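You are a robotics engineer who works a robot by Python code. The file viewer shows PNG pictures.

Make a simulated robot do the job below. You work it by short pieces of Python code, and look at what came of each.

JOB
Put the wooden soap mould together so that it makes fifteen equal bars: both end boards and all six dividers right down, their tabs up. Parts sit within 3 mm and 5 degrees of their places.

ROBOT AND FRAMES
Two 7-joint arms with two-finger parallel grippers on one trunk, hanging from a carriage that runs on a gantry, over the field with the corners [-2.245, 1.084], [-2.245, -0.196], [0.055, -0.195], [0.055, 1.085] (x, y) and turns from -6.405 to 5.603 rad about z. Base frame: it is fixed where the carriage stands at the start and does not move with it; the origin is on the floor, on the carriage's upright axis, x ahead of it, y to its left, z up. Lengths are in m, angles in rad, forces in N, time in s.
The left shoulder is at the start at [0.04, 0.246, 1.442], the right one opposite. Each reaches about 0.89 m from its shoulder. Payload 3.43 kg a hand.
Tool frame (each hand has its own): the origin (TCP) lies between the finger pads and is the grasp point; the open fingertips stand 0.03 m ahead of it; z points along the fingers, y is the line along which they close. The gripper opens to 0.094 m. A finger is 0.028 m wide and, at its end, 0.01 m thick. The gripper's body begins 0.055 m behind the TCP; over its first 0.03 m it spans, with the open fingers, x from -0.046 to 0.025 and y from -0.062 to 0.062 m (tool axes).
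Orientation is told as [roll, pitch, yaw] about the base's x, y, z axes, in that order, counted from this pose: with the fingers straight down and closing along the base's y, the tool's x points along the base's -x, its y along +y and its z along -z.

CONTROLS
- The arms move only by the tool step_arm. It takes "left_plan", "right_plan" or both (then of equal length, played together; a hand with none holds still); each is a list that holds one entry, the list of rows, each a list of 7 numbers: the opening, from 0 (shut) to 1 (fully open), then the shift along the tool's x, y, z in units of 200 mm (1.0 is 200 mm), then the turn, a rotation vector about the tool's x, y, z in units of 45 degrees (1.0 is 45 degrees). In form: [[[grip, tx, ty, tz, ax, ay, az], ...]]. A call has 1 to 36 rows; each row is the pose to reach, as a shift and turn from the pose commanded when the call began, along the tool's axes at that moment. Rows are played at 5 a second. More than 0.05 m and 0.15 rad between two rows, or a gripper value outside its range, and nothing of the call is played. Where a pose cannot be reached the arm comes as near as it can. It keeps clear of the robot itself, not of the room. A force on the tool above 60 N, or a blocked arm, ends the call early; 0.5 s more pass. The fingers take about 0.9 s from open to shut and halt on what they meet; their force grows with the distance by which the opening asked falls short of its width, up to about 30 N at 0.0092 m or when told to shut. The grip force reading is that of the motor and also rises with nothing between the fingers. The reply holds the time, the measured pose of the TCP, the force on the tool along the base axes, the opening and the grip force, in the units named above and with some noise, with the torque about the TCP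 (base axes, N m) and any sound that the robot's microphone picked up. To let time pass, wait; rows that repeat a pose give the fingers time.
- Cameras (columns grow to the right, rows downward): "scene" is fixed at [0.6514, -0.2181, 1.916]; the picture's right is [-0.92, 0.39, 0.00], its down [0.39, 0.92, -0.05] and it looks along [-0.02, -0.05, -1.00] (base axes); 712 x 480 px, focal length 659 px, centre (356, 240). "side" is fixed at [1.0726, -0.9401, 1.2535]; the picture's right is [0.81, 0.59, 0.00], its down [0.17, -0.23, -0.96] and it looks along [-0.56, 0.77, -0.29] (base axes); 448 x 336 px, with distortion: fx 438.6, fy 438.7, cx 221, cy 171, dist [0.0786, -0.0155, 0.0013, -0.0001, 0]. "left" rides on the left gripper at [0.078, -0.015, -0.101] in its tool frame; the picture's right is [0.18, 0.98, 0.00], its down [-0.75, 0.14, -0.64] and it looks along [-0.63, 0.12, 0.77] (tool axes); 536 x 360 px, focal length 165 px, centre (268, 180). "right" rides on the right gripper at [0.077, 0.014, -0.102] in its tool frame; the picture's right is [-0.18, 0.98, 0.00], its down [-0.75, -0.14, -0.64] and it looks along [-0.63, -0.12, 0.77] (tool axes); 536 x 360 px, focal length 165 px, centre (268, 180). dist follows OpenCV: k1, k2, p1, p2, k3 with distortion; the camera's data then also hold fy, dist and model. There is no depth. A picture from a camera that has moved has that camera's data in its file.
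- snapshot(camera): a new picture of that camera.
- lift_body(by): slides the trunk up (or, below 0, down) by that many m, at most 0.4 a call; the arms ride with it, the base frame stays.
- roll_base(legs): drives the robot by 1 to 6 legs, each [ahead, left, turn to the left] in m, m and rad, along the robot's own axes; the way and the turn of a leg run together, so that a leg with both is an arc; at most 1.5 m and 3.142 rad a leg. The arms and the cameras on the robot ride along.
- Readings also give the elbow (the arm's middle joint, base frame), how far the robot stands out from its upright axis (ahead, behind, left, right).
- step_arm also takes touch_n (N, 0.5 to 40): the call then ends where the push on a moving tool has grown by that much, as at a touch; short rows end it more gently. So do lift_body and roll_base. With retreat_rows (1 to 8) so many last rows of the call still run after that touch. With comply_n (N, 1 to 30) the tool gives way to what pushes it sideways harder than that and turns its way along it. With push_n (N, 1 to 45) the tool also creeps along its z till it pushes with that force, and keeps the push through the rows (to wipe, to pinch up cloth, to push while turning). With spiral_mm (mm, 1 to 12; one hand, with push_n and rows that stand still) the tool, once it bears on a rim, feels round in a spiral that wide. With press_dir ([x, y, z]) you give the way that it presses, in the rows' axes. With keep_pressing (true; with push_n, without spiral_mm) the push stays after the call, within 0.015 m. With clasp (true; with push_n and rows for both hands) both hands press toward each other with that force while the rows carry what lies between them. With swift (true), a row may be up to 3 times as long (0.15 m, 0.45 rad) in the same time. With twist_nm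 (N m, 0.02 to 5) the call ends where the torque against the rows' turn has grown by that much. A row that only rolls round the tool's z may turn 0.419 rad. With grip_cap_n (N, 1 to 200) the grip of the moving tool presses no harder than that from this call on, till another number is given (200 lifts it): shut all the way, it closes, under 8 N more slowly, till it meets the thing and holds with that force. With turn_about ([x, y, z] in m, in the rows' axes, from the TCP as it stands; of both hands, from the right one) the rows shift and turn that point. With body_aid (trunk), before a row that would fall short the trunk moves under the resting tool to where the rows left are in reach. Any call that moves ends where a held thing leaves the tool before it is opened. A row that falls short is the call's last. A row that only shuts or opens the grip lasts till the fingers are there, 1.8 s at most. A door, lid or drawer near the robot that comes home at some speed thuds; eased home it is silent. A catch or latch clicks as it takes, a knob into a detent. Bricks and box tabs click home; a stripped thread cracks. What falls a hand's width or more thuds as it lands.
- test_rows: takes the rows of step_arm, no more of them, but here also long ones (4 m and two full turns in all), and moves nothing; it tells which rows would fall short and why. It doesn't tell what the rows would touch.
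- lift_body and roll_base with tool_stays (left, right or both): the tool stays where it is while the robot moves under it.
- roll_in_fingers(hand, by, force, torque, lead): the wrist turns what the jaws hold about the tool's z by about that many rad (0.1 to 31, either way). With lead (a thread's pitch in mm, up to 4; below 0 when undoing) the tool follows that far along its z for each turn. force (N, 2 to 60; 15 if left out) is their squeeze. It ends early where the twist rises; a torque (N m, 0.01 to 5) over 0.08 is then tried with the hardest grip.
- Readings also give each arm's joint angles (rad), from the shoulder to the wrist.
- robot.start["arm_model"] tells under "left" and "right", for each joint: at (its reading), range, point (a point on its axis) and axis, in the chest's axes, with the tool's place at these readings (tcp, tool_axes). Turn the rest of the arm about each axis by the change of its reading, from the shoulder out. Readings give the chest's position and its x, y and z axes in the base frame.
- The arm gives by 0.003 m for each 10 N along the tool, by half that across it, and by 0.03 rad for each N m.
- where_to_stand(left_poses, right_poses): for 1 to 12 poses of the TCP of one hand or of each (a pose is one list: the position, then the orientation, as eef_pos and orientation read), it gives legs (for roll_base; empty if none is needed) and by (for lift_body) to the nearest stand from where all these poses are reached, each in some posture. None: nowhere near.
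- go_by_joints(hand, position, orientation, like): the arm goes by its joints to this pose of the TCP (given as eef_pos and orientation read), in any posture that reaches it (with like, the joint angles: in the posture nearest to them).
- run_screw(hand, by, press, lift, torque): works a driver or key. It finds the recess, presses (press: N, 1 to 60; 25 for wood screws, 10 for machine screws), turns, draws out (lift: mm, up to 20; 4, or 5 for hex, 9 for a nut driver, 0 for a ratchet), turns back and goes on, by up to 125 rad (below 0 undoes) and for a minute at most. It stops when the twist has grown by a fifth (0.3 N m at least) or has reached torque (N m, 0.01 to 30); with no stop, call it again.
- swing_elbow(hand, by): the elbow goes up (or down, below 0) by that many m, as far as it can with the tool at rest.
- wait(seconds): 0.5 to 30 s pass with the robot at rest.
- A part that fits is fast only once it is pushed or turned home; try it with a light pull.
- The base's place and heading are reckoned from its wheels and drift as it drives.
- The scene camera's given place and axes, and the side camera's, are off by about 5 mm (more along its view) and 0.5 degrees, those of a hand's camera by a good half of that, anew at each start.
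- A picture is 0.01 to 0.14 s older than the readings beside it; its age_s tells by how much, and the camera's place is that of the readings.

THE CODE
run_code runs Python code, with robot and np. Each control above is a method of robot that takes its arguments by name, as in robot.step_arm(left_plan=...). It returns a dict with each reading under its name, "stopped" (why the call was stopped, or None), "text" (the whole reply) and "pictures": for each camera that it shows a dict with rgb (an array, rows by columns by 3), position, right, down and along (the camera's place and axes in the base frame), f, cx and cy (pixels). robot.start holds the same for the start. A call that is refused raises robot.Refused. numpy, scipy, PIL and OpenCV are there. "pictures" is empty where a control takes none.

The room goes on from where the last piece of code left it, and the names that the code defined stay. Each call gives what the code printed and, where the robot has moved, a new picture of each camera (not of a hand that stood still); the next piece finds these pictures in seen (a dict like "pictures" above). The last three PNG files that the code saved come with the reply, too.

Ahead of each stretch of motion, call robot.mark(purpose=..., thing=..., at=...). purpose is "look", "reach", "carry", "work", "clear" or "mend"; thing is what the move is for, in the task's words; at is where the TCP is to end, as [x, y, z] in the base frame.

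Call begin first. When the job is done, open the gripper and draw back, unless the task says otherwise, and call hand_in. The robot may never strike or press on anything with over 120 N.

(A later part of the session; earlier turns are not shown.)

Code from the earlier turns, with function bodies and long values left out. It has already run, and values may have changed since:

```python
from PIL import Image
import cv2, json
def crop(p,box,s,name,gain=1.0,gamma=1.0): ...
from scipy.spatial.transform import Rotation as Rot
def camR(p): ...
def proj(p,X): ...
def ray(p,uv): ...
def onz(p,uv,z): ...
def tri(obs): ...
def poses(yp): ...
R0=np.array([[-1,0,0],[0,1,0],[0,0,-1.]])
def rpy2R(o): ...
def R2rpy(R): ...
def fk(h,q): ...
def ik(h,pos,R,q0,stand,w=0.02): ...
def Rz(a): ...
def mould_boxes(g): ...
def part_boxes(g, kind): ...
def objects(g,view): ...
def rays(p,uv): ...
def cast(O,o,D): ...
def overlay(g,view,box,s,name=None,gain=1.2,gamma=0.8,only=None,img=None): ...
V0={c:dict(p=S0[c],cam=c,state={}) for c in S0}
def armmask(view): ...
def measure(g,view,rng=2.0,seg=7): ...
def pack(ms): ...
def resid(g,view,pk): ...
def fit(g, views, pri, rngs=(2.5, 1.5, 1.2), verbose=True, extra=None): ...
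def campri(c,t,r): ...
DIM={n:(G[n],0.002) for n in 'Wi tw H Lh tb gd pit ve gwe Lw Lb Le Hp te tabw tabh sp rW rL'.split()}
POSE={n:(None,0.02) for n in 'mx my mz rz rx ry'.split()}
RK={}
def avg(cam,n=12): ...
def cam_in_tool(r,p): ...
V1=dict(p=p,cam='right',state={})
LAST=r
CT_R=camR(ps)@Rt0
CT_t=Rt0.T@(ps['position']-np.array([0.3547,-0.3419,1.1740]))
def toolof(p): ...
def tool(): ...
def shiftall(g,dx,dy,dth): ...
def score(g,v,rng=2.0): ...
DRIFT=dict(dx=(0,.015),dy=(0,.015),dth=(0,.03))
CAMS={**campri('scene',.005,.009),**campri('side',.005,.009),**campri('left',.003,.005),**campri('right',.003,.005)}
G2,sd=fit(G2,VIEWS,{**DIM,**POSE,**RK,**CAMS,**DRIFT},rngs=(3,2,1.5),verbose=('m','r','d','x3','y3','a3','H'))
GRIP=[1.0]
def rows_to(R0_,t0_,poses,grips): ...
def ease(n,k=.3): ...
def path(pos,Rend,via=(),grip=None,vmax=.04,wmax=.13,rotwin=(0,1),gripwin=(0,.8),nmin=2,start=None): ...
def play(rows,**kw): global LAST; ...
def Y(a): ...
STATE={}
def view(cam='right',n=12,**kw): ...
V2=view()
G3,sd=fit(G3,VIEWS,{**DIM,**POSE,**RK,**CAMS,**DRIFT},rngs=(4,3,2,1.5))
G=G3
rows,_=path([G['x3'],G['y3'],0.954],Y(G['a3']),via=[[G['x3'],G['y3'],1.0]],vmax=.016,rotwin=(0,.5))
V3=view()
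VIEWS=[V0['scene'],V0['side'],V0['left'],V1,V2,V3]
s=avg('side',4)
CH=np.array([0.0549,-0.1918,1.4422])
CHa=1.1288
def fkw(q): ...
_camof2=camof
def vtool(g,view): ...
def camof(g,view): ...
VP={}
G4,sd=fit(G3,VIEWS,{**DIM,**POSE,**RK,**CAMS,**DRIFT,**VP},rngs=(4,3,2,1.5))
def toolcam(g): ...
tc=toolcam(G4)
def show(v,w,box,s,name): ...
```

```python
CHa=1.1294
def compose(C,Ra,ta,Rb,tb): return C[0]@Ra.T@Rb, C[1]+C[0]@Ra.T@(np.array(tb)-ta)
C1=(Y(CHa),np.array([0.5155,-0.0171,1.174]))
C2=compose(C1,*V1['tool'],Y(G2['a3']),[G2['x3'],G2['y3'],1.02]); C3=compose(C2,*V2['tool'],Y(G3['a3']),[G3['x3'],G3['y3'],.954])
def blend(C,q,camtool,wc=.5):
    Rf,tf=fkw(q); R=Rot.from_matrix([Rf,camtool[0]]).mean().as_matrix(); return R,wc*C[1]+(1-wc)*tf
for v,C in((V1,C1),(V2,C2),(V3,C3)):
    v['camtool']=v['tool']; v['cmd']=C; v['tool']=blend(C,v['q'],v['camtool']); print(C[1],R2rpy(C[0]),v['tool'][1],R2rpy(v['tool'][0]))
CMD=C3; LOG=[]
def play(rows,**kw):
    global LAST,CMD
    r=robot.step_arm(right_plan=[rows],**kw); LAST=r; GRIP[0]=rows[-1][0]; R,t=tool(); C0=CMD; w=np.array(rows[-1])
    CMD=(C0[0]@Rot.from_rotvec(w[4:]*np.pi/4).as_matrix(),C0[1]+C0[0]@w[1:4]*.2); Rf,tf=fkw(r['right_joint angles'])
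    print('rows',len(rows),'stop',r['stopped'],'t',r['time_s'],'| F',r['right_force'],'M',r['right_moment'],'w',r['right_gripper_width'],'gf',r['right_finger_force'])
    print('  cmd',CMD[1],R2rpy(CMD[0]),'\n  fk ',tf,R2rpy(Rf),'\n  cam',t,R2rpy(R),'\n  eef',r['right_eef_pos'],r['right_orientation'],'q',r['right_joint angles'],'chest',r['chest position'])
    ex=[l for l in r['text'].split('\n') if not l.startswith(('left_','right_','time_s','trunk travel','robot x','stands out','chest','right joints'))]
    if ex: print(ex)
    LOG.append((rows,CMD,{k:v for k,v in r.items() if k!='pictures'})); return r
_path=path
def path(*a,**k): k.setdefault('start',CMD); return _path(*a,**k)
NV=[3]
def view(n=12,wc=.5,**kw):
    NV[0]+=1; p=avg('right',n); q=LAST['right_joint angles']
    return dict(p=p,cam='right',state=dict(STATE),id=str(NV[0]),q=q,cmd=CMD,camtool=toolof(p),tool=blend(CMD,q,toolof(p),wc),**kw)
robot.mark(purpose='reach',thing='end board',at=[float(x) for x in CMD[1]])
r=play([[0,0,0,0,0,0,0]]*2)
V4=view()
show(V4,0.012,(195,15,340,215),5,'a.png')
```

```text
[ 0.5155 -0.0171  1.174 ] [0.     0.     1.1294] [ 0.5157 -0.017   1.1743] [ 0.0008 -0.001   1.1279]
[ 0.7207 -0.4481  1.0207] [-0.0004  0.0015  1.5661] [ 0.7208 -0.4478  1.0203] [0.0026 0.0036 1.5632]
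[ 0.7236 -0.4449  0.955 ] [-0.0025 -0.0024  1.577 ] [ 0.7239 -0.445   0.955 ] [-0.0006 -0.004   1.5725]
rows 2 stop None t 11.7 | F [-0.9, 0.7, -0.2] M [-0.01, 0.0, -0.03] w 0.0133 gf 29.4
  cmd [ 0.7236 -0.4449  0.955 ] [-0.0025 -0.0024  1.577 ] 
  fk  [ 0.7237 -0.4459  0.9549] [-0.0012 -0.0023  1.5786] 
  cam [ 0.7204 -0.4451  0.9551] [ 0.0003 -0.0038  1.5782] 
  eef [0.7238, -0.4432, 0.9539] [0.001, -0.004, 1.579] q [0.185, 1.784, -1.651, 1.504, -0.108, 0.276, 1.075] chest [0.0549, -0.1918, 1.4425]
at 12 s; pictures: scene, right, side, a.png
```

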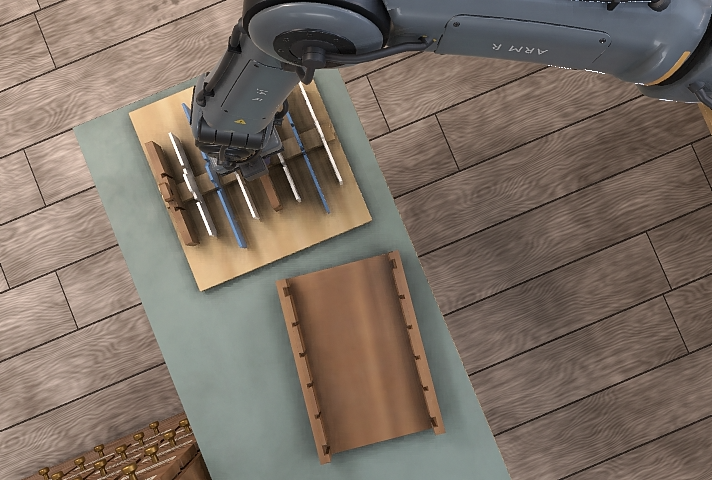

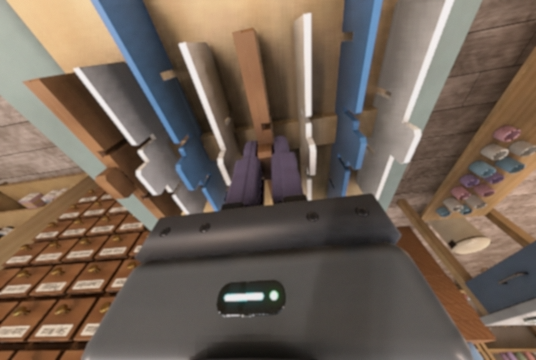

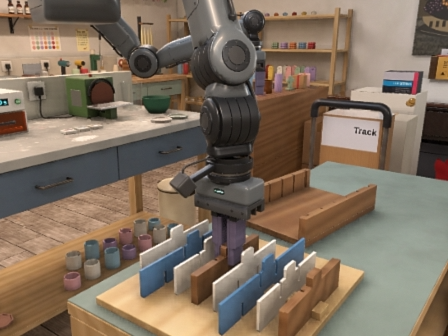

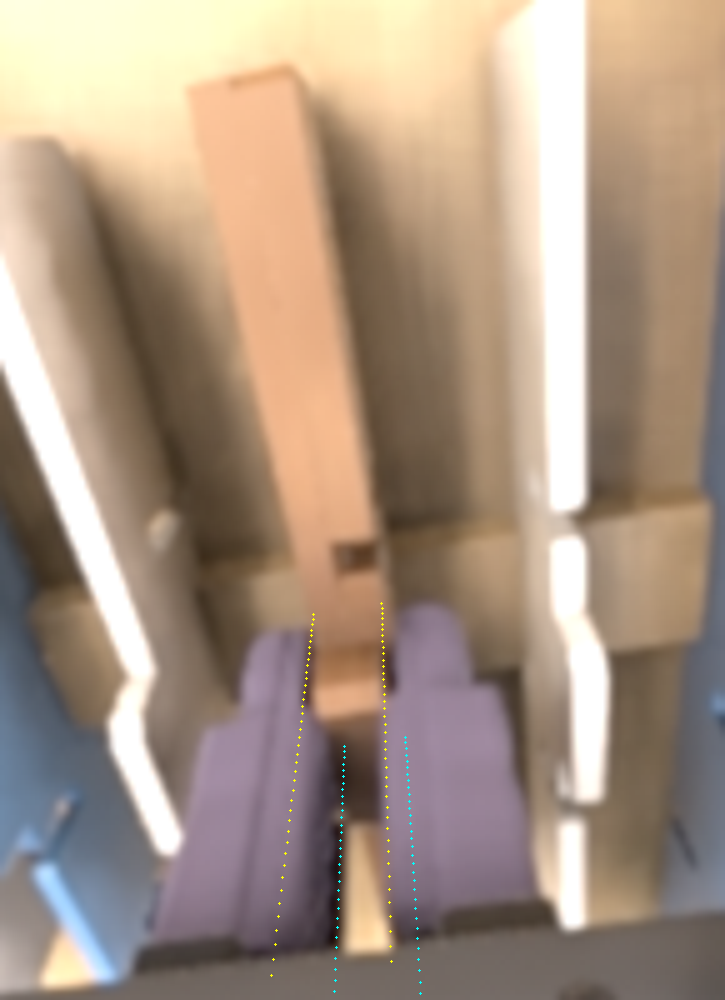

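```python
_objects=objects
def objects(g,view):
    if 'held' in view['state'].values():
        v=dict(view); v['tool']=vtool(g,view['toolview']) if 'toolview' in view else vtool(g,view); return _objects(g,v)
    return _objects(g,view)
_pb=part_boxes
def part_boxes(g,kind):
    B,E=_pb(g,kind)
    E=E[~((E[:,0,2]==0)&(E[:,1,2]==0))]          # bottom edges lie in shadow: left out
    if kind!='en':
        L=g['Lb'] if kind=='bl' else g['Lw']; t=g['td']/2
        E=np.concatenate([E,[((s*L,-t,g['Hp']),(s*L,t,g['Hp'])) for s in(-1,1)]])
    return B,E
def vpri(views):
    d={}
    for v in views:
        if 'id' in v: d.update(campri('v'+v['id'],v.get('st',.0005),v.get('sr',.0012)))
    return d
for k in list(G4):
    if k[0]=='v' and k[1].isdigit(): G4[k]=0.
G=shiftall(G4,0.002,-0.0005,0)
for i in range(8): RK[f'l{i}']=(0,.004); G[f'l{i}']=0
G,sd=fit(G,VIEWS,{**DIM,**POSE,**RK,**CAMS,**DRIFT,**vpri(VIEWS)},rngs=(4,3,2,1.5))
def sethold(g,i,v,flip=False):
    R,t=vtool(g,v); p=R.T@(np.array([g[f'x{i}'],g[f'y{i}'],g['rz']])-t)
    Rh=np.diag([1.,-1,-1]) if flip else R0.copy()
    w=Rot.from_matrix(R.T@Rz(g[f'a{i}'])@Rh.T).as_rotvec(); print('part in tool',p,w)
    g.update({f'hx{i}':p[0],f'hy{i}':0.,f'hz{i}':p[2],f'hrx{i}':0.,f'hry{i}':w[1],f'hrz{i}':0.}); return Rh
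RH={3:sethold(G,3,V3)}
def route(pts,Rend,rad=.04,rot=(0,1),grip=None,gripwin=(0,.8),vmax=.042,wmax=.135,k=.3):
    R,t=CMD; pts=[t]+[np.array(p,float) for p in pts]; c=[pts[0]]
    for j in range(1,len(pts)-1):
        a,b,d=pts[j-1:j+2]; la,lb=np.linalg.norm(a-b),np.linalg.norm(d-b); rr=rad[j-1] if hasattr(rad,'__len__') else (rad,rad)
        A=b+(a-b)/la*min(rr[0],la*(1 if j==1 else .5)); D=b+(d-b)/lb*min(rr[1],lb*(1 if j==len(pts)-2 else .5))
        c+=list(np.linspace(c[-1],A,40)[1:]); u=np.linspace(0,1,40)[1:,None]; c+=list((1-u)**2*A+2*u*(1-u)*b+u*u*D)
    c=np.array(c+list(np.linspace(c[-1],pts[-1],40)[1:])); d=np.r_[0,np.cumsum(np.linalg.norm(np.diff(c,axis=0),axis=1)+1e-9)]
    s=np.linspace(0,d[-1],600); c=np.stack([np.interp(s,d,c[:,j]) for j in range(3)],1)
    rv=Rot.from_matrix(R.T@Rend).as_rotvec()
    x=np.clip((s-rot[0])/(d[-1]-rot[0]-rot[1]),0,1); a=.6*x+.4*x*x*(3-2*x)
    m=np.r_[0,np.cumsum(((np.diff(s)/vmax)**4+(np.diff(a)*np.linalg.norm(rv)/wmax)**4)**.25)]
    for n in range(2,37):
        e=ease(n,k)
        if np.diff(np.r_[0,e]).max()*m[-1]<=1.02: break
    e=e*m[-1]; P_=np.stack([np.interp(e,m,c[:,j]) for j in range(3)],1); aa=np.interp(e,m,a); ss=np.interp(e,m,s)
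    g1=GRIP[0] if grip is None else grip; gg=GRIP[0]+(g1-GRIP[0])*np.clip((ss/d[-1]-gripwin[0])/(gripwin[1]-gripwin[0]),0,1)
    return rows_to(R,t,[(R@Rot.from_rotvec(rv*x).as_matrix(),p) for x,p in zip(aa,P_)],gg),np.c_[P_,aa]
def mpt(g,u,v,z,mk=''): return np.array([g['mx'+mk],g['my'+mk],g['mz']])+Rz(g['ma'+mk])@[u,v,z]
def goal(g,i,u,v,z,ang,mk=''):
    # tool pose that puts part i's bottom middle at (u,v,z) of the mould, turned by ang
    Rp=Rz(g['ma'+mk]+ang); Rt=Rp@(Rot.from_rotvec([g[f'hrx{i}'],g[f'hry{i}'],g[f'hrz{i}']]).as_matrix()@RH[i]).T
    return Rt,mpt(g,u,v,z,mk)-Rt@np.array([g[f'hx{i}'],g[f'hy{i}'],g[f'hz{i}']])
Rg,tg=goal(G,3,0,G['ve'],G['H']+.012,np.pi); print(tg,R2rpy(Rg))
t=CMD[1]
rows,P_=route([[t[0],t[1],1.052],[tg[0],tg[1],1.052],tg],Rg,rad=[(.04,.06),(.07,.03)],rot=(.095,.03))
print(P_); print(robot.test_rows(right_plan=[rows])['text'])
```

```text
[('scene', 362, 0.31), ('side', 266, 0.36), ('left', 192, 0.28), ('right', 126, 0.42), ('right', 236, 0.46), ('right', 294, 0.69)]
Wi=79.2±0.2  tw=14.8±0.1  H=45.4±0.3  Lh=138.0±0.3  tb=12.0±2.0  gd=6.3±0.2  pit=46.2±0.2  ve=119.1±0.3  gwe=14.0±0.3  Lw=83.0±0.2  Lb=116.8±0.4  Le=82.6±0.2  Hp=45.5±0.2  te=12.2±0.1  tabw=13.7±0.1  tabh=16.1±0.1  sp=26.7±0.2  rW=144.9±0.3  rL=152.4±0.3  gw=5.2±0.2  td=4.5±0.0  mx=692.7±1.8  my=-110.3±1.9  mz=893.3±2.0  rz=890.8±2.0  rx=740.5±1.9  ry=-444.5±2.0  ma=-146.0±2.4  ra=-0.6±2.3  x0=618.7±2.0  y0=-444.4±2.1  a0=1569.8±2.4  l0=-0.2±3.4  x1=653.5±2.0  y1=-444.1±2.1  a1=1570.1±2.4  l1=-0.8±3.7  x2=688.5±2.0  y2=-444.6±2.0  a2=1570.0±2.6  l2=-0.1±3.7  x3=723.7±1.9  y3=-444.6±2.0  a3=1570.4±2.6  l3=-0.8±3.5  x4=758.7±1.9  y4=-444.6±1.9  a4=1570.6±2.7  l4=-1.6±3.7  x5=793.6±1.9  y5=-444.7±1.9  a5=1570.2±2.7  l5=-0.1±3.8  x6=828.8±1.9  y6=-444.7±1.8  a6=1570.8±2.7  l6=-0.5±3.6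  x7=863.3±1.8  y7=-444.4±1.8  a7=1568.7±2.6  l7=1.0±3.4  scene_t0=7.1±2.7  scene_t1=-3.0±2.9  scene_t2=-0.5±2.2  scene_r0=-0.4±2.2  scene_r1=6.5±1.9  scene_r2=7.2±3.2  side_t0=-1.2±3.5  side_t1=1.2±2.0  side_t2=-2.4±2.8  side_r0=-0.7±1.0  side_r1=1.6±3.1  side_r2=2.6±1.2  left_t0=0.5±2.4  left_t1=1.9±2.2  left_t2=2.2±2.1  left_r0=1.5±2.0  left_r1=1.8±2.4  left_r2=1.1±2.6  right_t0=1.4±2.1  right_t1=1.9±2.0  right_t2=1.1±1.8  right_r0=1.5±1.4  right_r1=-1.8±1.7  right_r2=8.9±1.9  dx=3.3±3.0  dy=-1.0±3.0  dth=-3.2±3.9  v1_t0=0.2±0.5  v1_t1=0.0±0.5  v1_t2=0.2±0.4  v1_r0=-0.3±1.1  v1_r1=-0.3±1.0  v1_r2=0.6±1.0  v2_t0=0.0±0.4  v2_t1=0.0±0.4  v2_t2=-0.1±0.3  v2_r0=0.0±1.0  v2_r1=-0.3±0.9  v2_r2=0.1±0.8  v3_t0=-0.2±0.4  v3_t1=-0.0±0.4  v3_t2=-0.1±0.3  v3_r0=0.1±1.0  v3_r1=0.4±0.8  v3_r2=-0.3±0.8
part in tool [-0.0002  0.      0.0641] [-0.0001  0.0041  0.0018]
[0.7105 0.0075 1.0149] [ 0.     -0.0041  2.9956]
[[ 0.7236 -0.4449  0.9604  0.    ]
 [ 0.7236 -0.4449  0.9762  0.    ]
 [ 0.7236 -0.4449  1.0014  0.    ]
 [ 0.7235 -0.4391  1.0331  0.    ]
 [ 0.7226 -0.4072  1.0503  0.033 ]
 [ 0.7215 -0.3701  1.052   0.1028]
 [ 0.7205 -0.3351  1.052   0.1809]
 [ 0.7195 -0.3019  1.052   0.263 ]
 [ 0.7186 -0.2702  1.052   0.3473]
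 [ 0.7177 -0.2392  1.052   0.4326]
 [ 0.7168 -0.2087  1.052   0.5184]
 [ 0.7159 -0.178   1.052   0.6041]
 [ 0.715  -0.1467  1.052   0.6891]
 [ 0.714  -0.1145  1.052   0.7726]
 [ 0.7131 -0.0809  1.052   0.8526]
 [ 0.7121 -0.0476  1.0516  0.9225]
 [ 0.7112 -0.0178  1.0472  0.9763]
 [ 0.7106  0.0031  1.0351  1.    ]
 [ 0.7105  0.0075  1.0203  1.    ]
 [ 0.7105  0.0075  1.0149  1.    ]]
every row is in reach
at 12 s; pictures: scene, side
```

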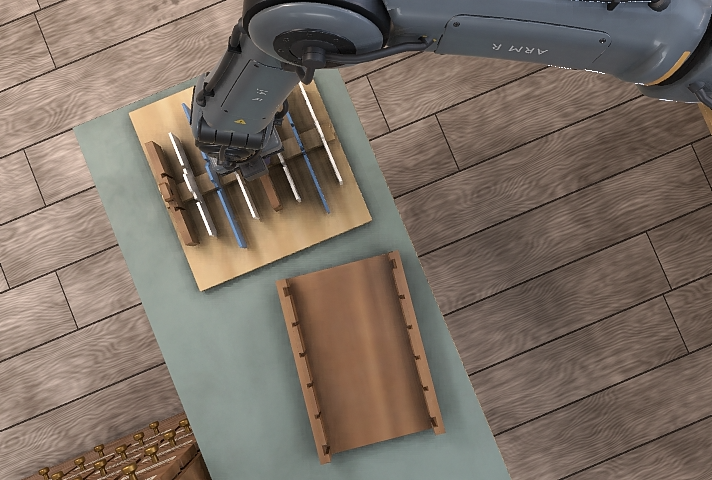

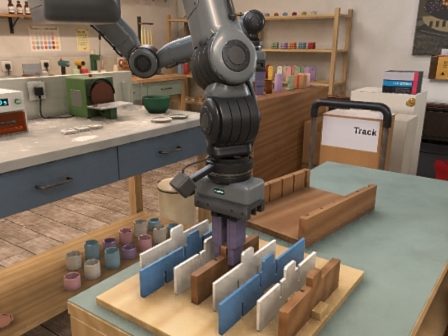

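```python
robot.mark(purpose='carry',thing='end board',at=[float(tg[0]),float(tg[1]),0.958])
r=play(rows); STATE[3]='held'
V5=view(Rh=RH[3])
overlay(G,V5,(100,0,440,220),4,'a.png');
```

```text
rows 20 stop None t 16.2 | F [-0.3, 0.4, -0.8] M [-0.01, 0.02, -0.02] w 0.0133 gf 30.4
  cmd [0.7105 0.0075 1.0149] [ 0.     -0.0041  2.9956] 
  fk  [0.71   0.0066 1.0149] [0.0026 0.0017 2.9913] 
  cam [0.7096 0.0067 1.0148] [ 0.0011 -0.0001  2.9901] 
  eef [0.7086, 0.011, 1.015] [0.002, 0.0, 2.992] q [0.911, 1.119, -1.114, 1.321, -1.358, -0.227, -0.178] chest [0.0549, -0.1918, 1.4429]
at 16 s; pictures: scene, right, side, a.png
```

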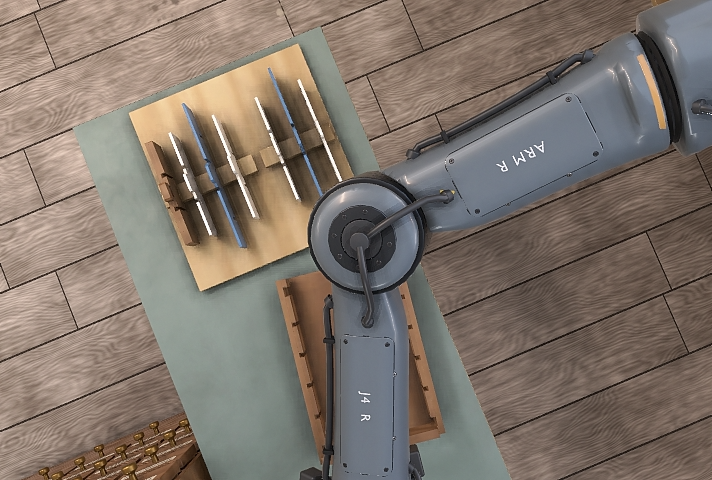

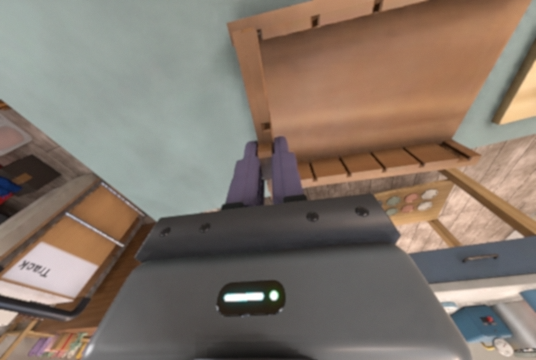

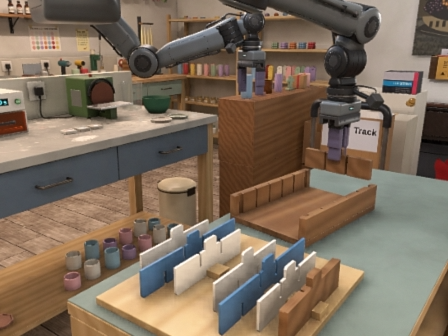

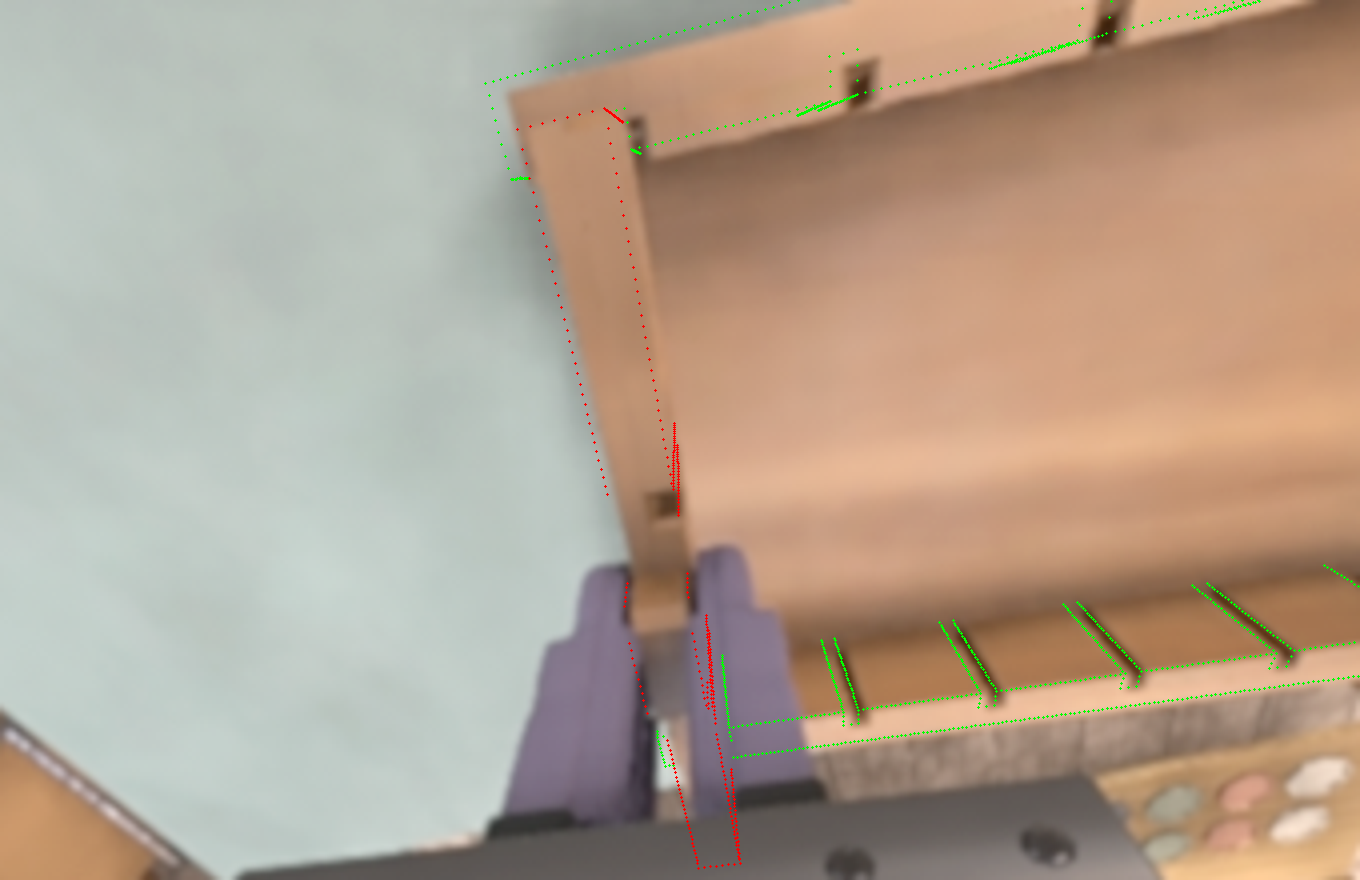

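```python
def extra_view(cam,tv,n=6,**kw): return dict(p=avg(cam,n),cam=cam,state=dict(STATE),toolview=tv,Rh=tv.get('Rh'),**kw)
V5s=extra_view('side',V5)
def presearch(g,v,keys,grids,rng=2.0):
    import itertools
    best=None
    for vals in itertools.product(*grids):
        gg=dict(g)
        for k,x in zip(keys,vals): gg[k]=g.get(k,0)+x
        s=score(gg,v,rng)
        if best is None or s>best[0]: best=(s,vals,gg)
    print('presearch',best[:2]); return best[2]
g=presearch(G,V5,['v5_t0','v5_t1'],[np.arange(-.001,.0041,.001),np.arange(0,.0061,.001)])
def hpri(g,i,sx=.001): return {f'hx{i}':(g[f'hx{i}'],sx),f'hy{i}':(0,.0007),f'hz{i}':(g[f'hz{i}'],.0007),f'hrx{i}':(0,.006),f'hry{i}':(g[f'hry{i}'],.004),f'hrz{i}':(0,.005)}
HP={3:hpri(G,3)}
V5['st']=.0015; V1['st']=.0015
VIEWS=[V0['scene'],V0['side'],V0['left'],V1,V2,V3,V5,V5s]
G5,sd=fit(g,VIEWS,{**DIM,**POSE,**RK,**CAMS,**DRIFT,**vpri(VIEWS),**HP[3]},rngs=(3,2,1.5))
def rel(g,i,v,mk=''):
    R,t=objects(g,v)[i][:2]; Rm=Rz(g['ma'+mk]); p=Rm.T@(t-mpt(g,0,0,0,mk)); e=Rot.from_matrix(Rm.T@R).as_euler('xyz')
    return p,e
print(rel(G5,3,V5))
overlay(G5,V5,(200,0,536,200),4,'a.png'); overlay(G5,V5s,(220,120,400,255),7,'b.png'); crop(V5['p'],(215,5,335,95),10,'c.png',1.3,1.0)
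```

```text
presearch (np.float64(130.86103806901653), (np.float64(0.002), np.float64(0.002)))
[('scene', 355, 0.33), ('side', 264, 0.35), ('left', 193, 0.29), ('right', 125, 0.41), ('right', 235, 0.43), ('right', 292, 0.71), ('right', 183, 0.45), ('side', 255, 0.32)]
Wi=79.0±0.2  tw=15.0±0.1  H=45.2±0.2  Lh=137.9±0.3  tb=12.0±2.0  gd=6.4±0.3  pit=46.1±0.1  ve=118.9±0.3  gwe=13.6±0.3  Lw=83.0±0.2  Lb=116.7±0.3  Le=82.5±0.2  Hp=45.5±0.1  te=12.1±0.1  tabw=13.7±0.1  tabh=16.1±0.1  sp=26.7±0.2  rW=144.7±0.3  rL=152.3±0.3  gw=5.1±0.2  td=4.5±0.0  mx=693.2±0.8  my=-111.8±0.9  mz=893.9±0.9  rz=891.0±0.9  rx=741.3±0.7  ry=-445.5±0.8  ma=-145.3±2.2  ra=-0.2±2.2  x0=619.5±0.7  y0=-445.7±0.8  a0=1571.0±2.4  l0=-0.1±3.3  x1=654.4±0.7  y1=-445.4±0.9  a1=1570.9±2.3  l1=-0.9±3.7  x2=689.3±0.7  y2=-445.7±0.8  a2=1570.8±2.5  l2=-0.2±3.6  x3=724.5±0.7  y3=-445.8±0.8  a3=1571.1±2.5  l3=-1.0±3.4  x4=759.4±0.7  y4=-445.7±0.9  a4=1571.6±2.5  l4=-1.7±3.6  x5=794.3±0.8  y5=-445.8±0.9  a5=1571.3±2.5  l5=-0.0±3.7  x6=829.5±0.8  y6=-445.7±0.9  a6=1571.4±2.6  l6=-0.2±3.5  x7=864.0±0.8  y7=-445.5±0.9  a7=1569.6±2.4  l7=0.5±3.3  scene_t0=7.2±2.7  scene_t1=-3.2±2.8  scene_t2=0.2±2.0  scene_r0=0.1±1.9  scene_r1=6.8±1.8  scene_r2=6.9±3.2  side_t0=-1.2±3.4  side_t1=1.2±1.2  side_t2=-1.8±2.8  side_r0=-1.0±0.7  side_r1=1.3±3.1  side_r2=2.9±1.1  left_t0=0.2±2.4  left_t1=2.0±2.0  left_t2=2.3±1.8  left_r0=1.9±2.0  left_r1=1.5±2.3  left_r2=1.0±2.5  right_t0=0.2±0.7  right_t1=1.2±0.8  right_t2=0.5±0.9  right_r0=2.0±1.1  right_r1=-3.0±1.5  right_r2=9.5±1.8  dx=3.8±2.4  dy=-2.5±2.5  dth=-2.2±3.8  v1_t0=0.3±1.0  v1_t1=-0.4±1.0  v1_t2=0.7±0.7  v1_r0=-0.3±1.1  v1_r1=-0.0±1.1  v1_r2=0.6±0.9  v2_t0=0.0±0.4  v2_t1=0.0±0.4  v2_t2=-0.1±0.3  v2_r0=-0.1±1.0  v2_r1=-0.5±0.9  v2_r2=-0.0±0.8  v3_t0=-0.2±0.4  v3_t1=-0.0±0.4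  v3_t2=-0.1±0.4  v3_r0=-0.0±1.0  v3_r1=0.1±0.8  v3_r2=-0.5±0.8  v5_t0=1.5±1.1  v5_t1=0.6±1.0  v5_t2=0.9±0.4  v5_r0=-0.2±1.0  v5_r1=0.4±1.0  v5_r2=0.4±0.9  hx3=0.7±0.8  hy3=0.1±0.6  hz3=64.1±0.7  hrx3=0.6±5.6  hry3=4.1±3.5  hrz3=1.1±3.8
(array([0.0017, 0.1206, 0.0578]), array([0.0014, 0.0045, 3.1353]))
at 16 s; pictures: a.png, b.png, c.png
```

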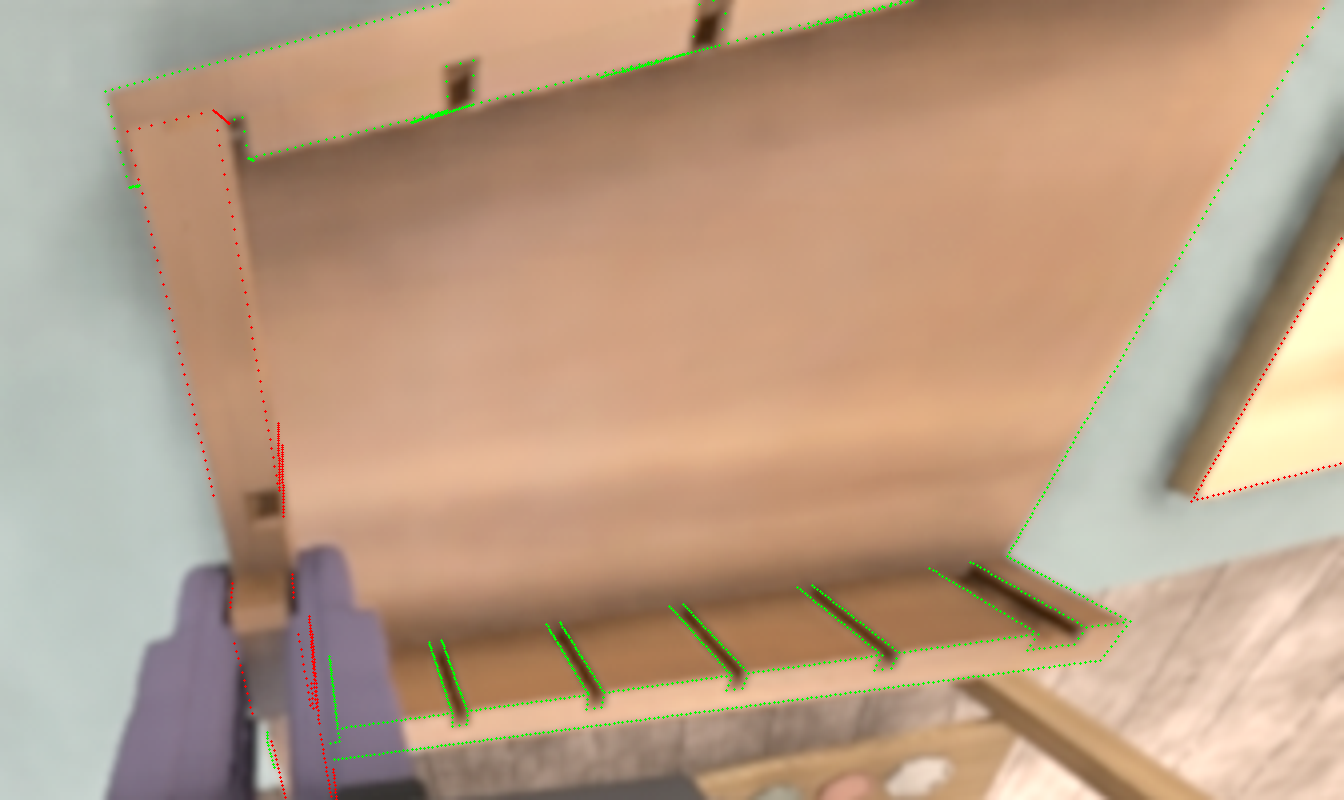

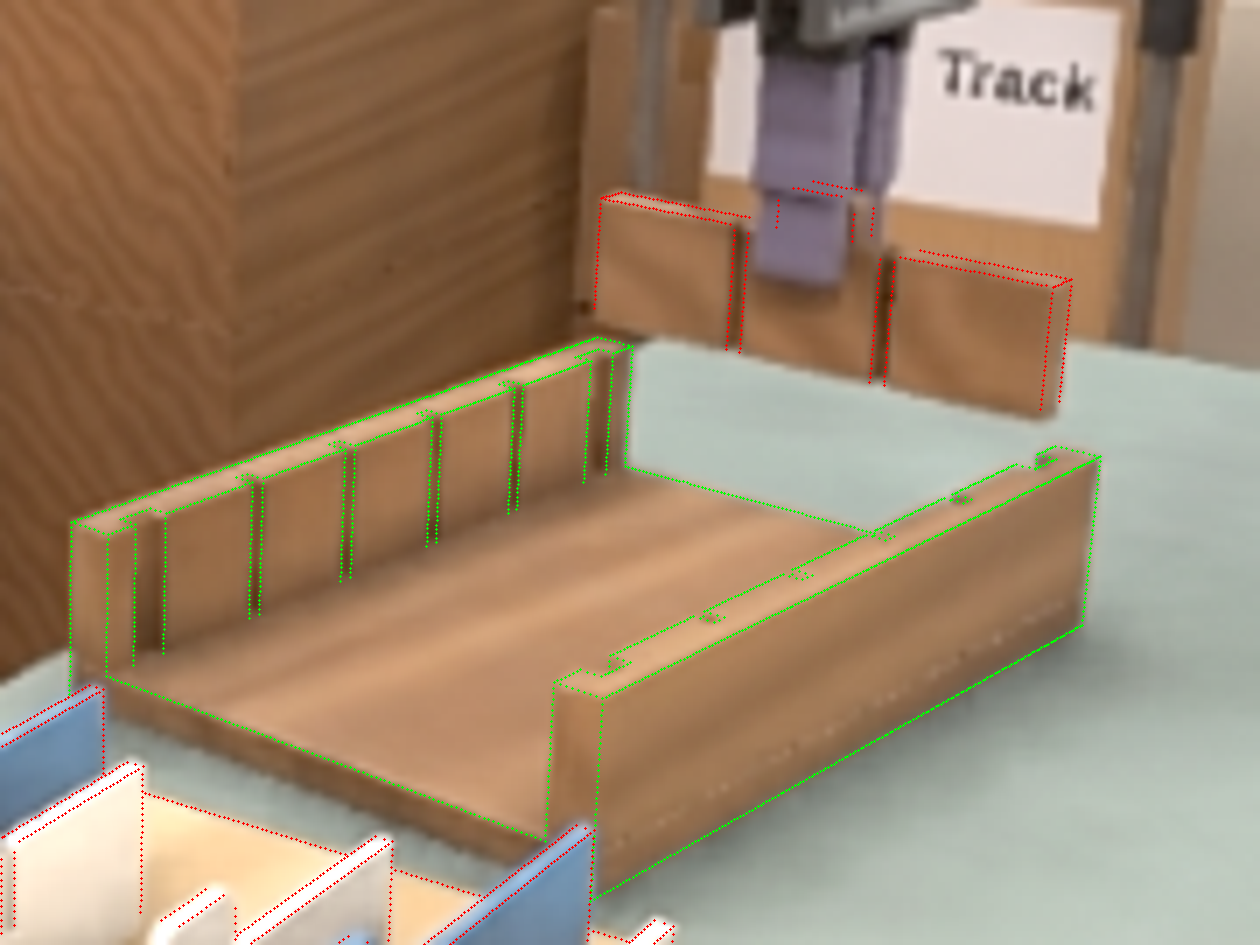

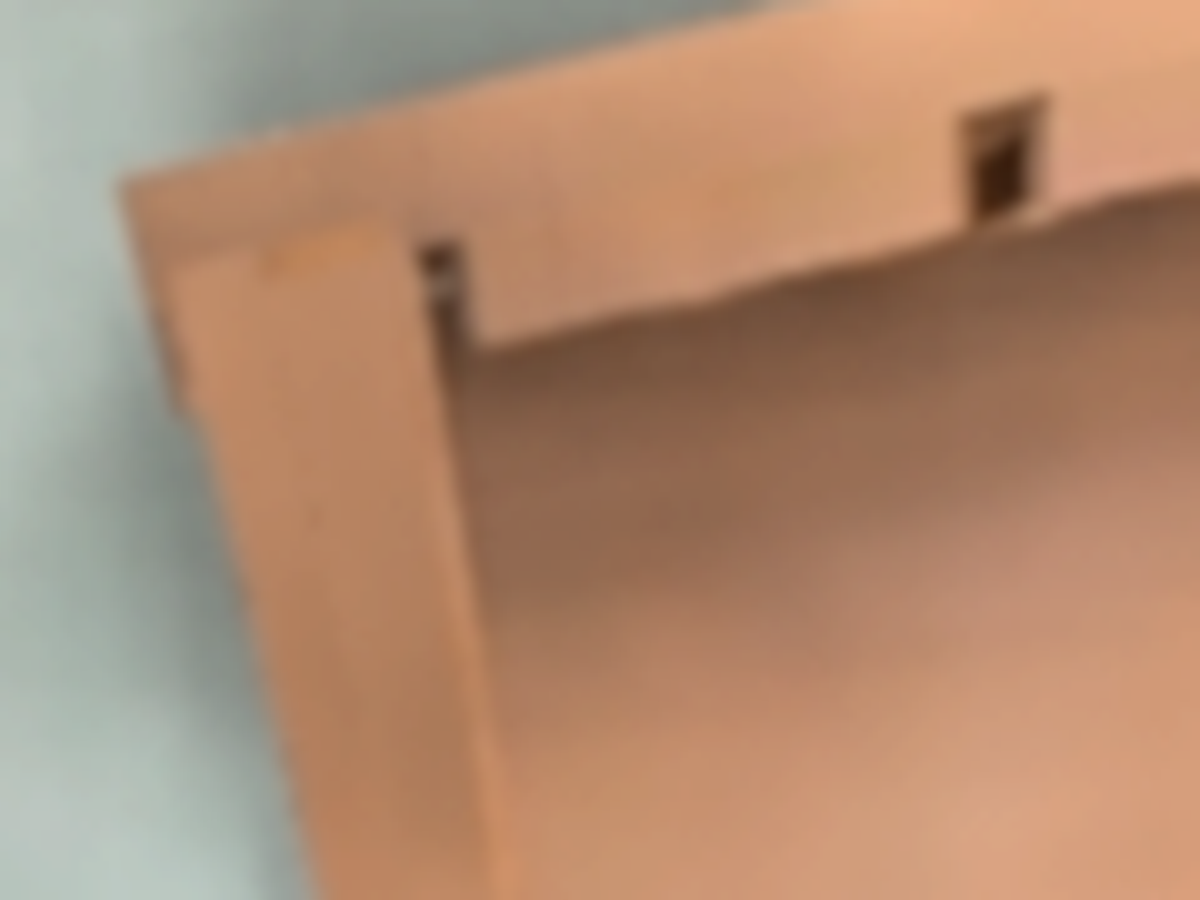

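```python
G=G5
def cmdfor(g,v,Rg,tg):
    # command that brings the seen tool pose of view v to (Rg,tg)
    R,t=vtool(g,v); C=v['cmd']; return Rg@R.T@C[0], C[1]+tg-t
Rc,tc_=cmdfor(G,V5,*goal(G,3,0,G['ve'],G['H']+.003,np.pi)); print(tc_,R2rpy(Rc))
rows,_=path(tc_,Rc,vmax=.005); r=play(rows)
V6=view(Rh=RH[3],st=.0015); V6s=extra_view('side',V6)
for k in range(3): G[f'v{V6["id"]}_t{k}']=G[f'v5_t{k}']
VIEWS=[V0['scene'],V0['side'],V0['left'],V1,V2,V3,V5,V5s,V6,V6s]
G6,sd=fit(G,VIEWS,{**DIM,**POSE,**RK,**CAMS,**DRIFT,**vpri(VIEWS),**HP[3]},rngs=(2.5,1.5),verbose=('m','h','v5','v6','right'))
print(rel(G6,3,V5),rel(G6,3,V6))
overlay(G6,V6,(200,0,536,200),4,'a.png'); crop(V6['p'],(215,5,335,95),10,'c.png',1.3,1.0)
```

```text
[0.7088 0.0058 1.0053] [-0.0015 -0.0086  3.0019]
rows 2 stop None t 17.0 | F [-0.5, -1.1, -1.2] M [0.0, 0.02, -0.01] w 0.0133 gf 30.4
  cmd [0.7088 0.0058 1.0053] [-0.0015 -0.0086  3.0019] 
  fk  [0.7081 0.0065 1.0049] [-0.0017 -0.009   2.9997] 
  cam [0.7069 0.0058 1.0046] [-0.0008 -0.0076  3.0008] 
  eef [0.7066, 0.0085, 1.0052] [0.0, -0.01, 3.001] q [0.894, 1.112, -1.117, 1.307, -1.333, -0.218, -0.199] chest [0.0548, -0.1918, 1.4429]
[('scene', 354, 0.33), ('side', 264, 0.34), ('left', 195, 0.32), ('right', 125, 0.47), ('right', 234, 0.41), ('right', 293, 0.72), ('right', 189, 0.44), ('side', 255, 0.31), ('right', 168, 0.54), ('side', 255, 0.32)]
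mx=692.9±0.7  my=-112.1±0.7  mz=894.1±0.8  ma=-144.8±2.0  right_t0=0.2±0.7  right_t1=1.2±0.7  right_t2=0.1±0.8  right_r0=1.9±1.0  right_r1=-3.1±1.4  right_r2=9.7±1.6  v5_t0=1.0±0.9  v5_t1=0.4±0.9  v5_t2=0.9±0.4  v5_r0=0.2±0.8  v5_r1=0.3±1.0  v5_r2=0.3±0.7  v6_t0=1.1±0.9  v6_t1=0.1±0.9  v6_t2=0.6±0.4  v6_r0=-0.8±0.8  v6_r1=0.3±1.0  v6_r2=-0.1±0.7  hx3=1.0±0.7  hy3=0.2±0.6  hz3=64.1±0.7  hrx3=0.3±5.3  hry3=4.0±3.2  hrz3=-0.2±3.6
(array([0.0018, 0.1206, 0.0576]), array([0.0014, 0.0045, 3.136 ])) (array([-0.0002,  0.1193,  0.0475]), array([-0.0008, -0.0045, -3.138 ]))
at 17 s; pictures: scene, right, side, a.png, c.png
```

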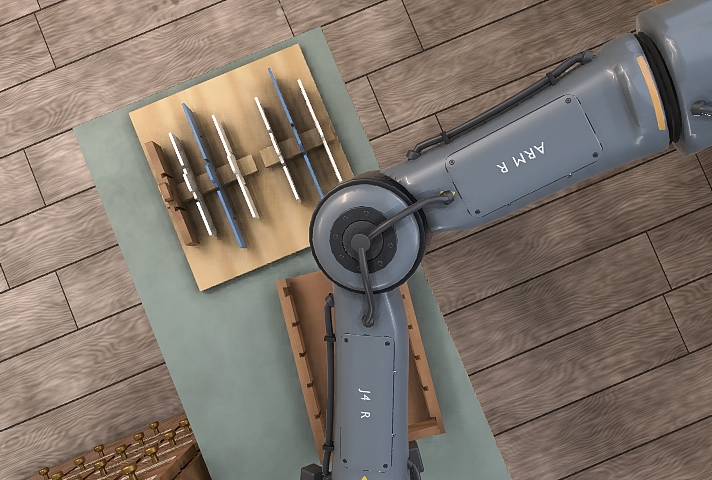

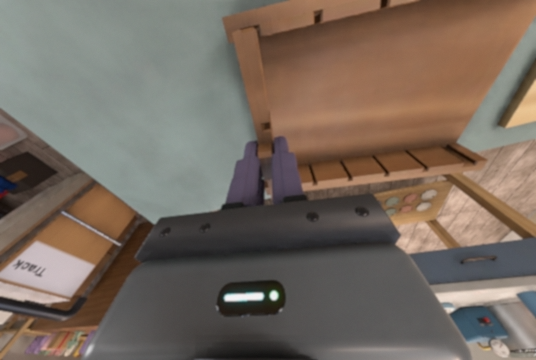

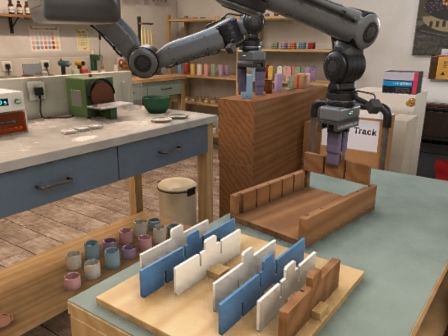

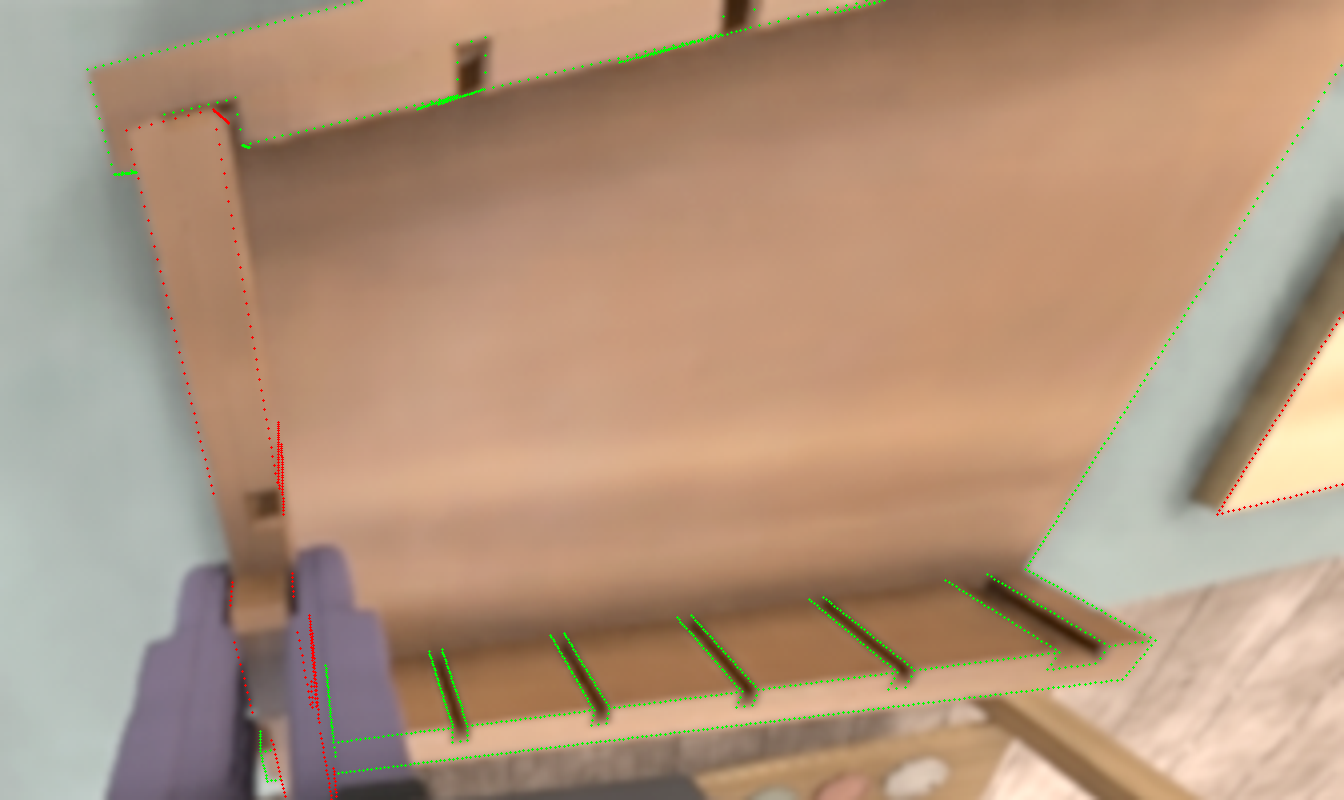

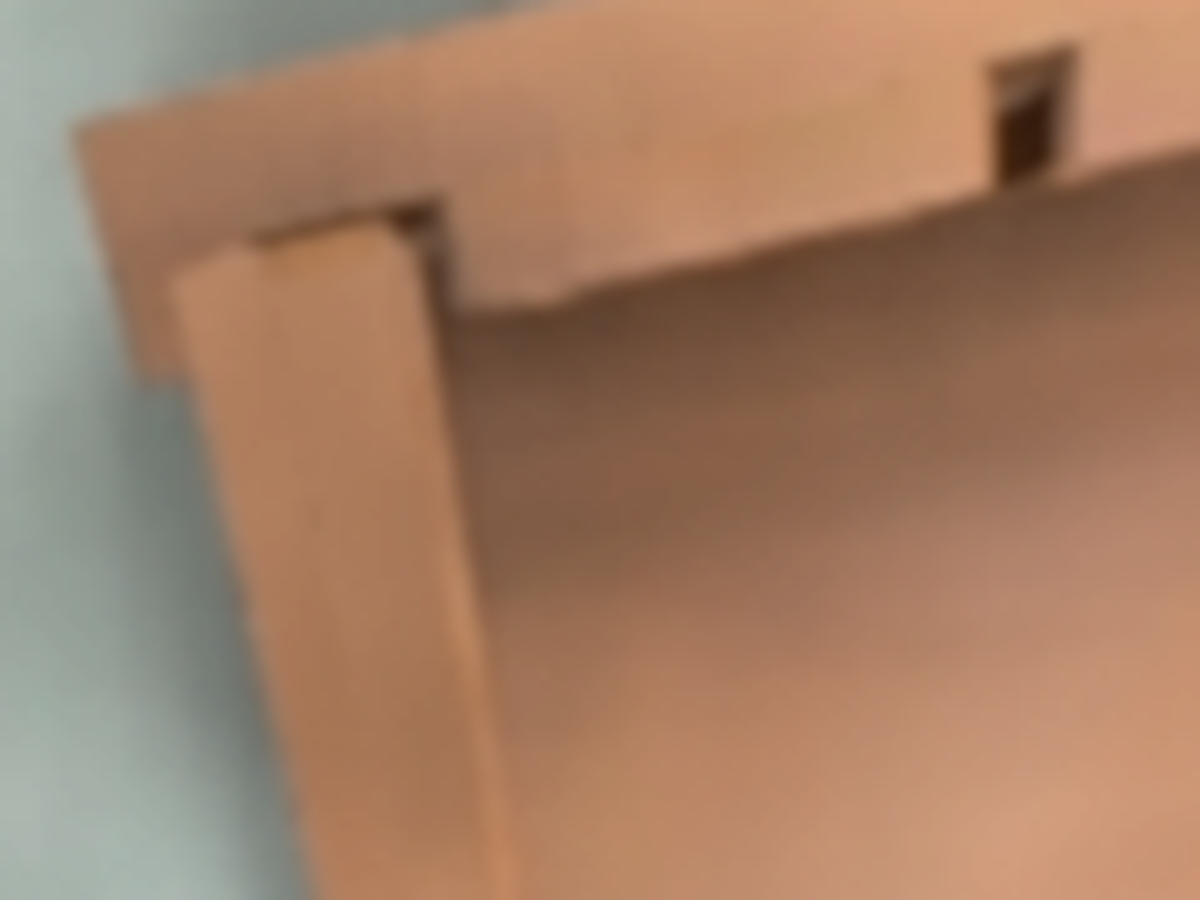

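```python
G=G6
def cmdfor(g,v,Rg,tg):
    R,t=vtool(g,v); Rm,tm=v['tool']; C=v['cmd']
    return Rm@R.T@Rg, tg+(C[1]*.7+.3*tm-t)
def insert_rows(g,v,i,u,vv,ang,z0,zs=None,mk='',zend=-.001):
    H=g['H']; 
    if zs is None:
        zs=[]; z=z0
        while z>H+.0055: z=max(H+.003,z-.005); zs.append(z)
        zs+=[H+.001,H-.001,H-.0035,H-.007]+list(np.linspace(H-.007,.005,8)[1:])+[.002,.0003,zend]
    poses=[cmdfor(g,v,*goal(g,i,u,vv,z,ang,mk)) for z in zs]
    return rows_to(*CMD,poses,[0]*len(poses))
rows=insert_rows(G,V6,3,0,G['ve'],np.pi,0.0475); print(np.array(rows)[:,1:4]*200)
r=play(rows,touch_n=6)
V7=view(Rh=RH[3],st=.0015); V7s=extra_view('side',V7)
overlay(G,V7,(200,0,536,200),4,'a.png'); overlay(G,V7s,(220,120,400,255),7,'b.png');
```

```text
[[-0.1512  0.4318  1.3533]
 [-0.134   0.4347  3.3532]
 [-0.1125  0.4383  5.8531]
 [-0.0824  0.4434  9.353 ]
 [-0.0417  0.4502 14.0987]
 [-0.0009  0.4571 18.8444]
 [ 0.0399  0.464  23.5901]
 [ 0.0807  0.4709 28.3359]
 [ 0.1215  0.4778 33.0816]
 [ 0.1623  0.4847 37.8273]
 [ 0.2031  0.4915 42.573 ]
 [ 0.2288  0.4959 45.5729]
 [ 0.2435  0.4984 47.2729]
 [ 0.2546  0.5003 48.5728]]
rows 14 stop stopped in row 6 (right hand): the force on the tool changed by as much as was asked; the commanded pose now lies on the row's line, as far along as the tool got t 18.6 | F [-0.4, -0.2, -0.9] M [-0.02, 0.0, 0.02] w 0.0132 gf 29.2
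  cmd [0.7086 0.0054 0.9567] [-0.0005 -0.0038  2.9967] 
  fk  [0.7083 0.005  0.9972] [ 0.0011 -0.0085  2.9986] 
  cam [0.7073 0.0059 0.9973] [-0.0015 -0.008   3.0003] 
  eef [0.7081, 0.0069, 0.9981] [0.0, -0.01, 3.001] q [0.883, 1.105, -1.121, 1.293, -1.318, -0.22, -0.208] chest [0.0547, -0.1918, 1.4428]
["stopped in row 6 (right hand): the force on the tool changed by as much as was asked; the commanded pose now lies on the row's line, as far along as the tool got"]
at 19 s; pictures: scene, right, side, a.png, b.png
```

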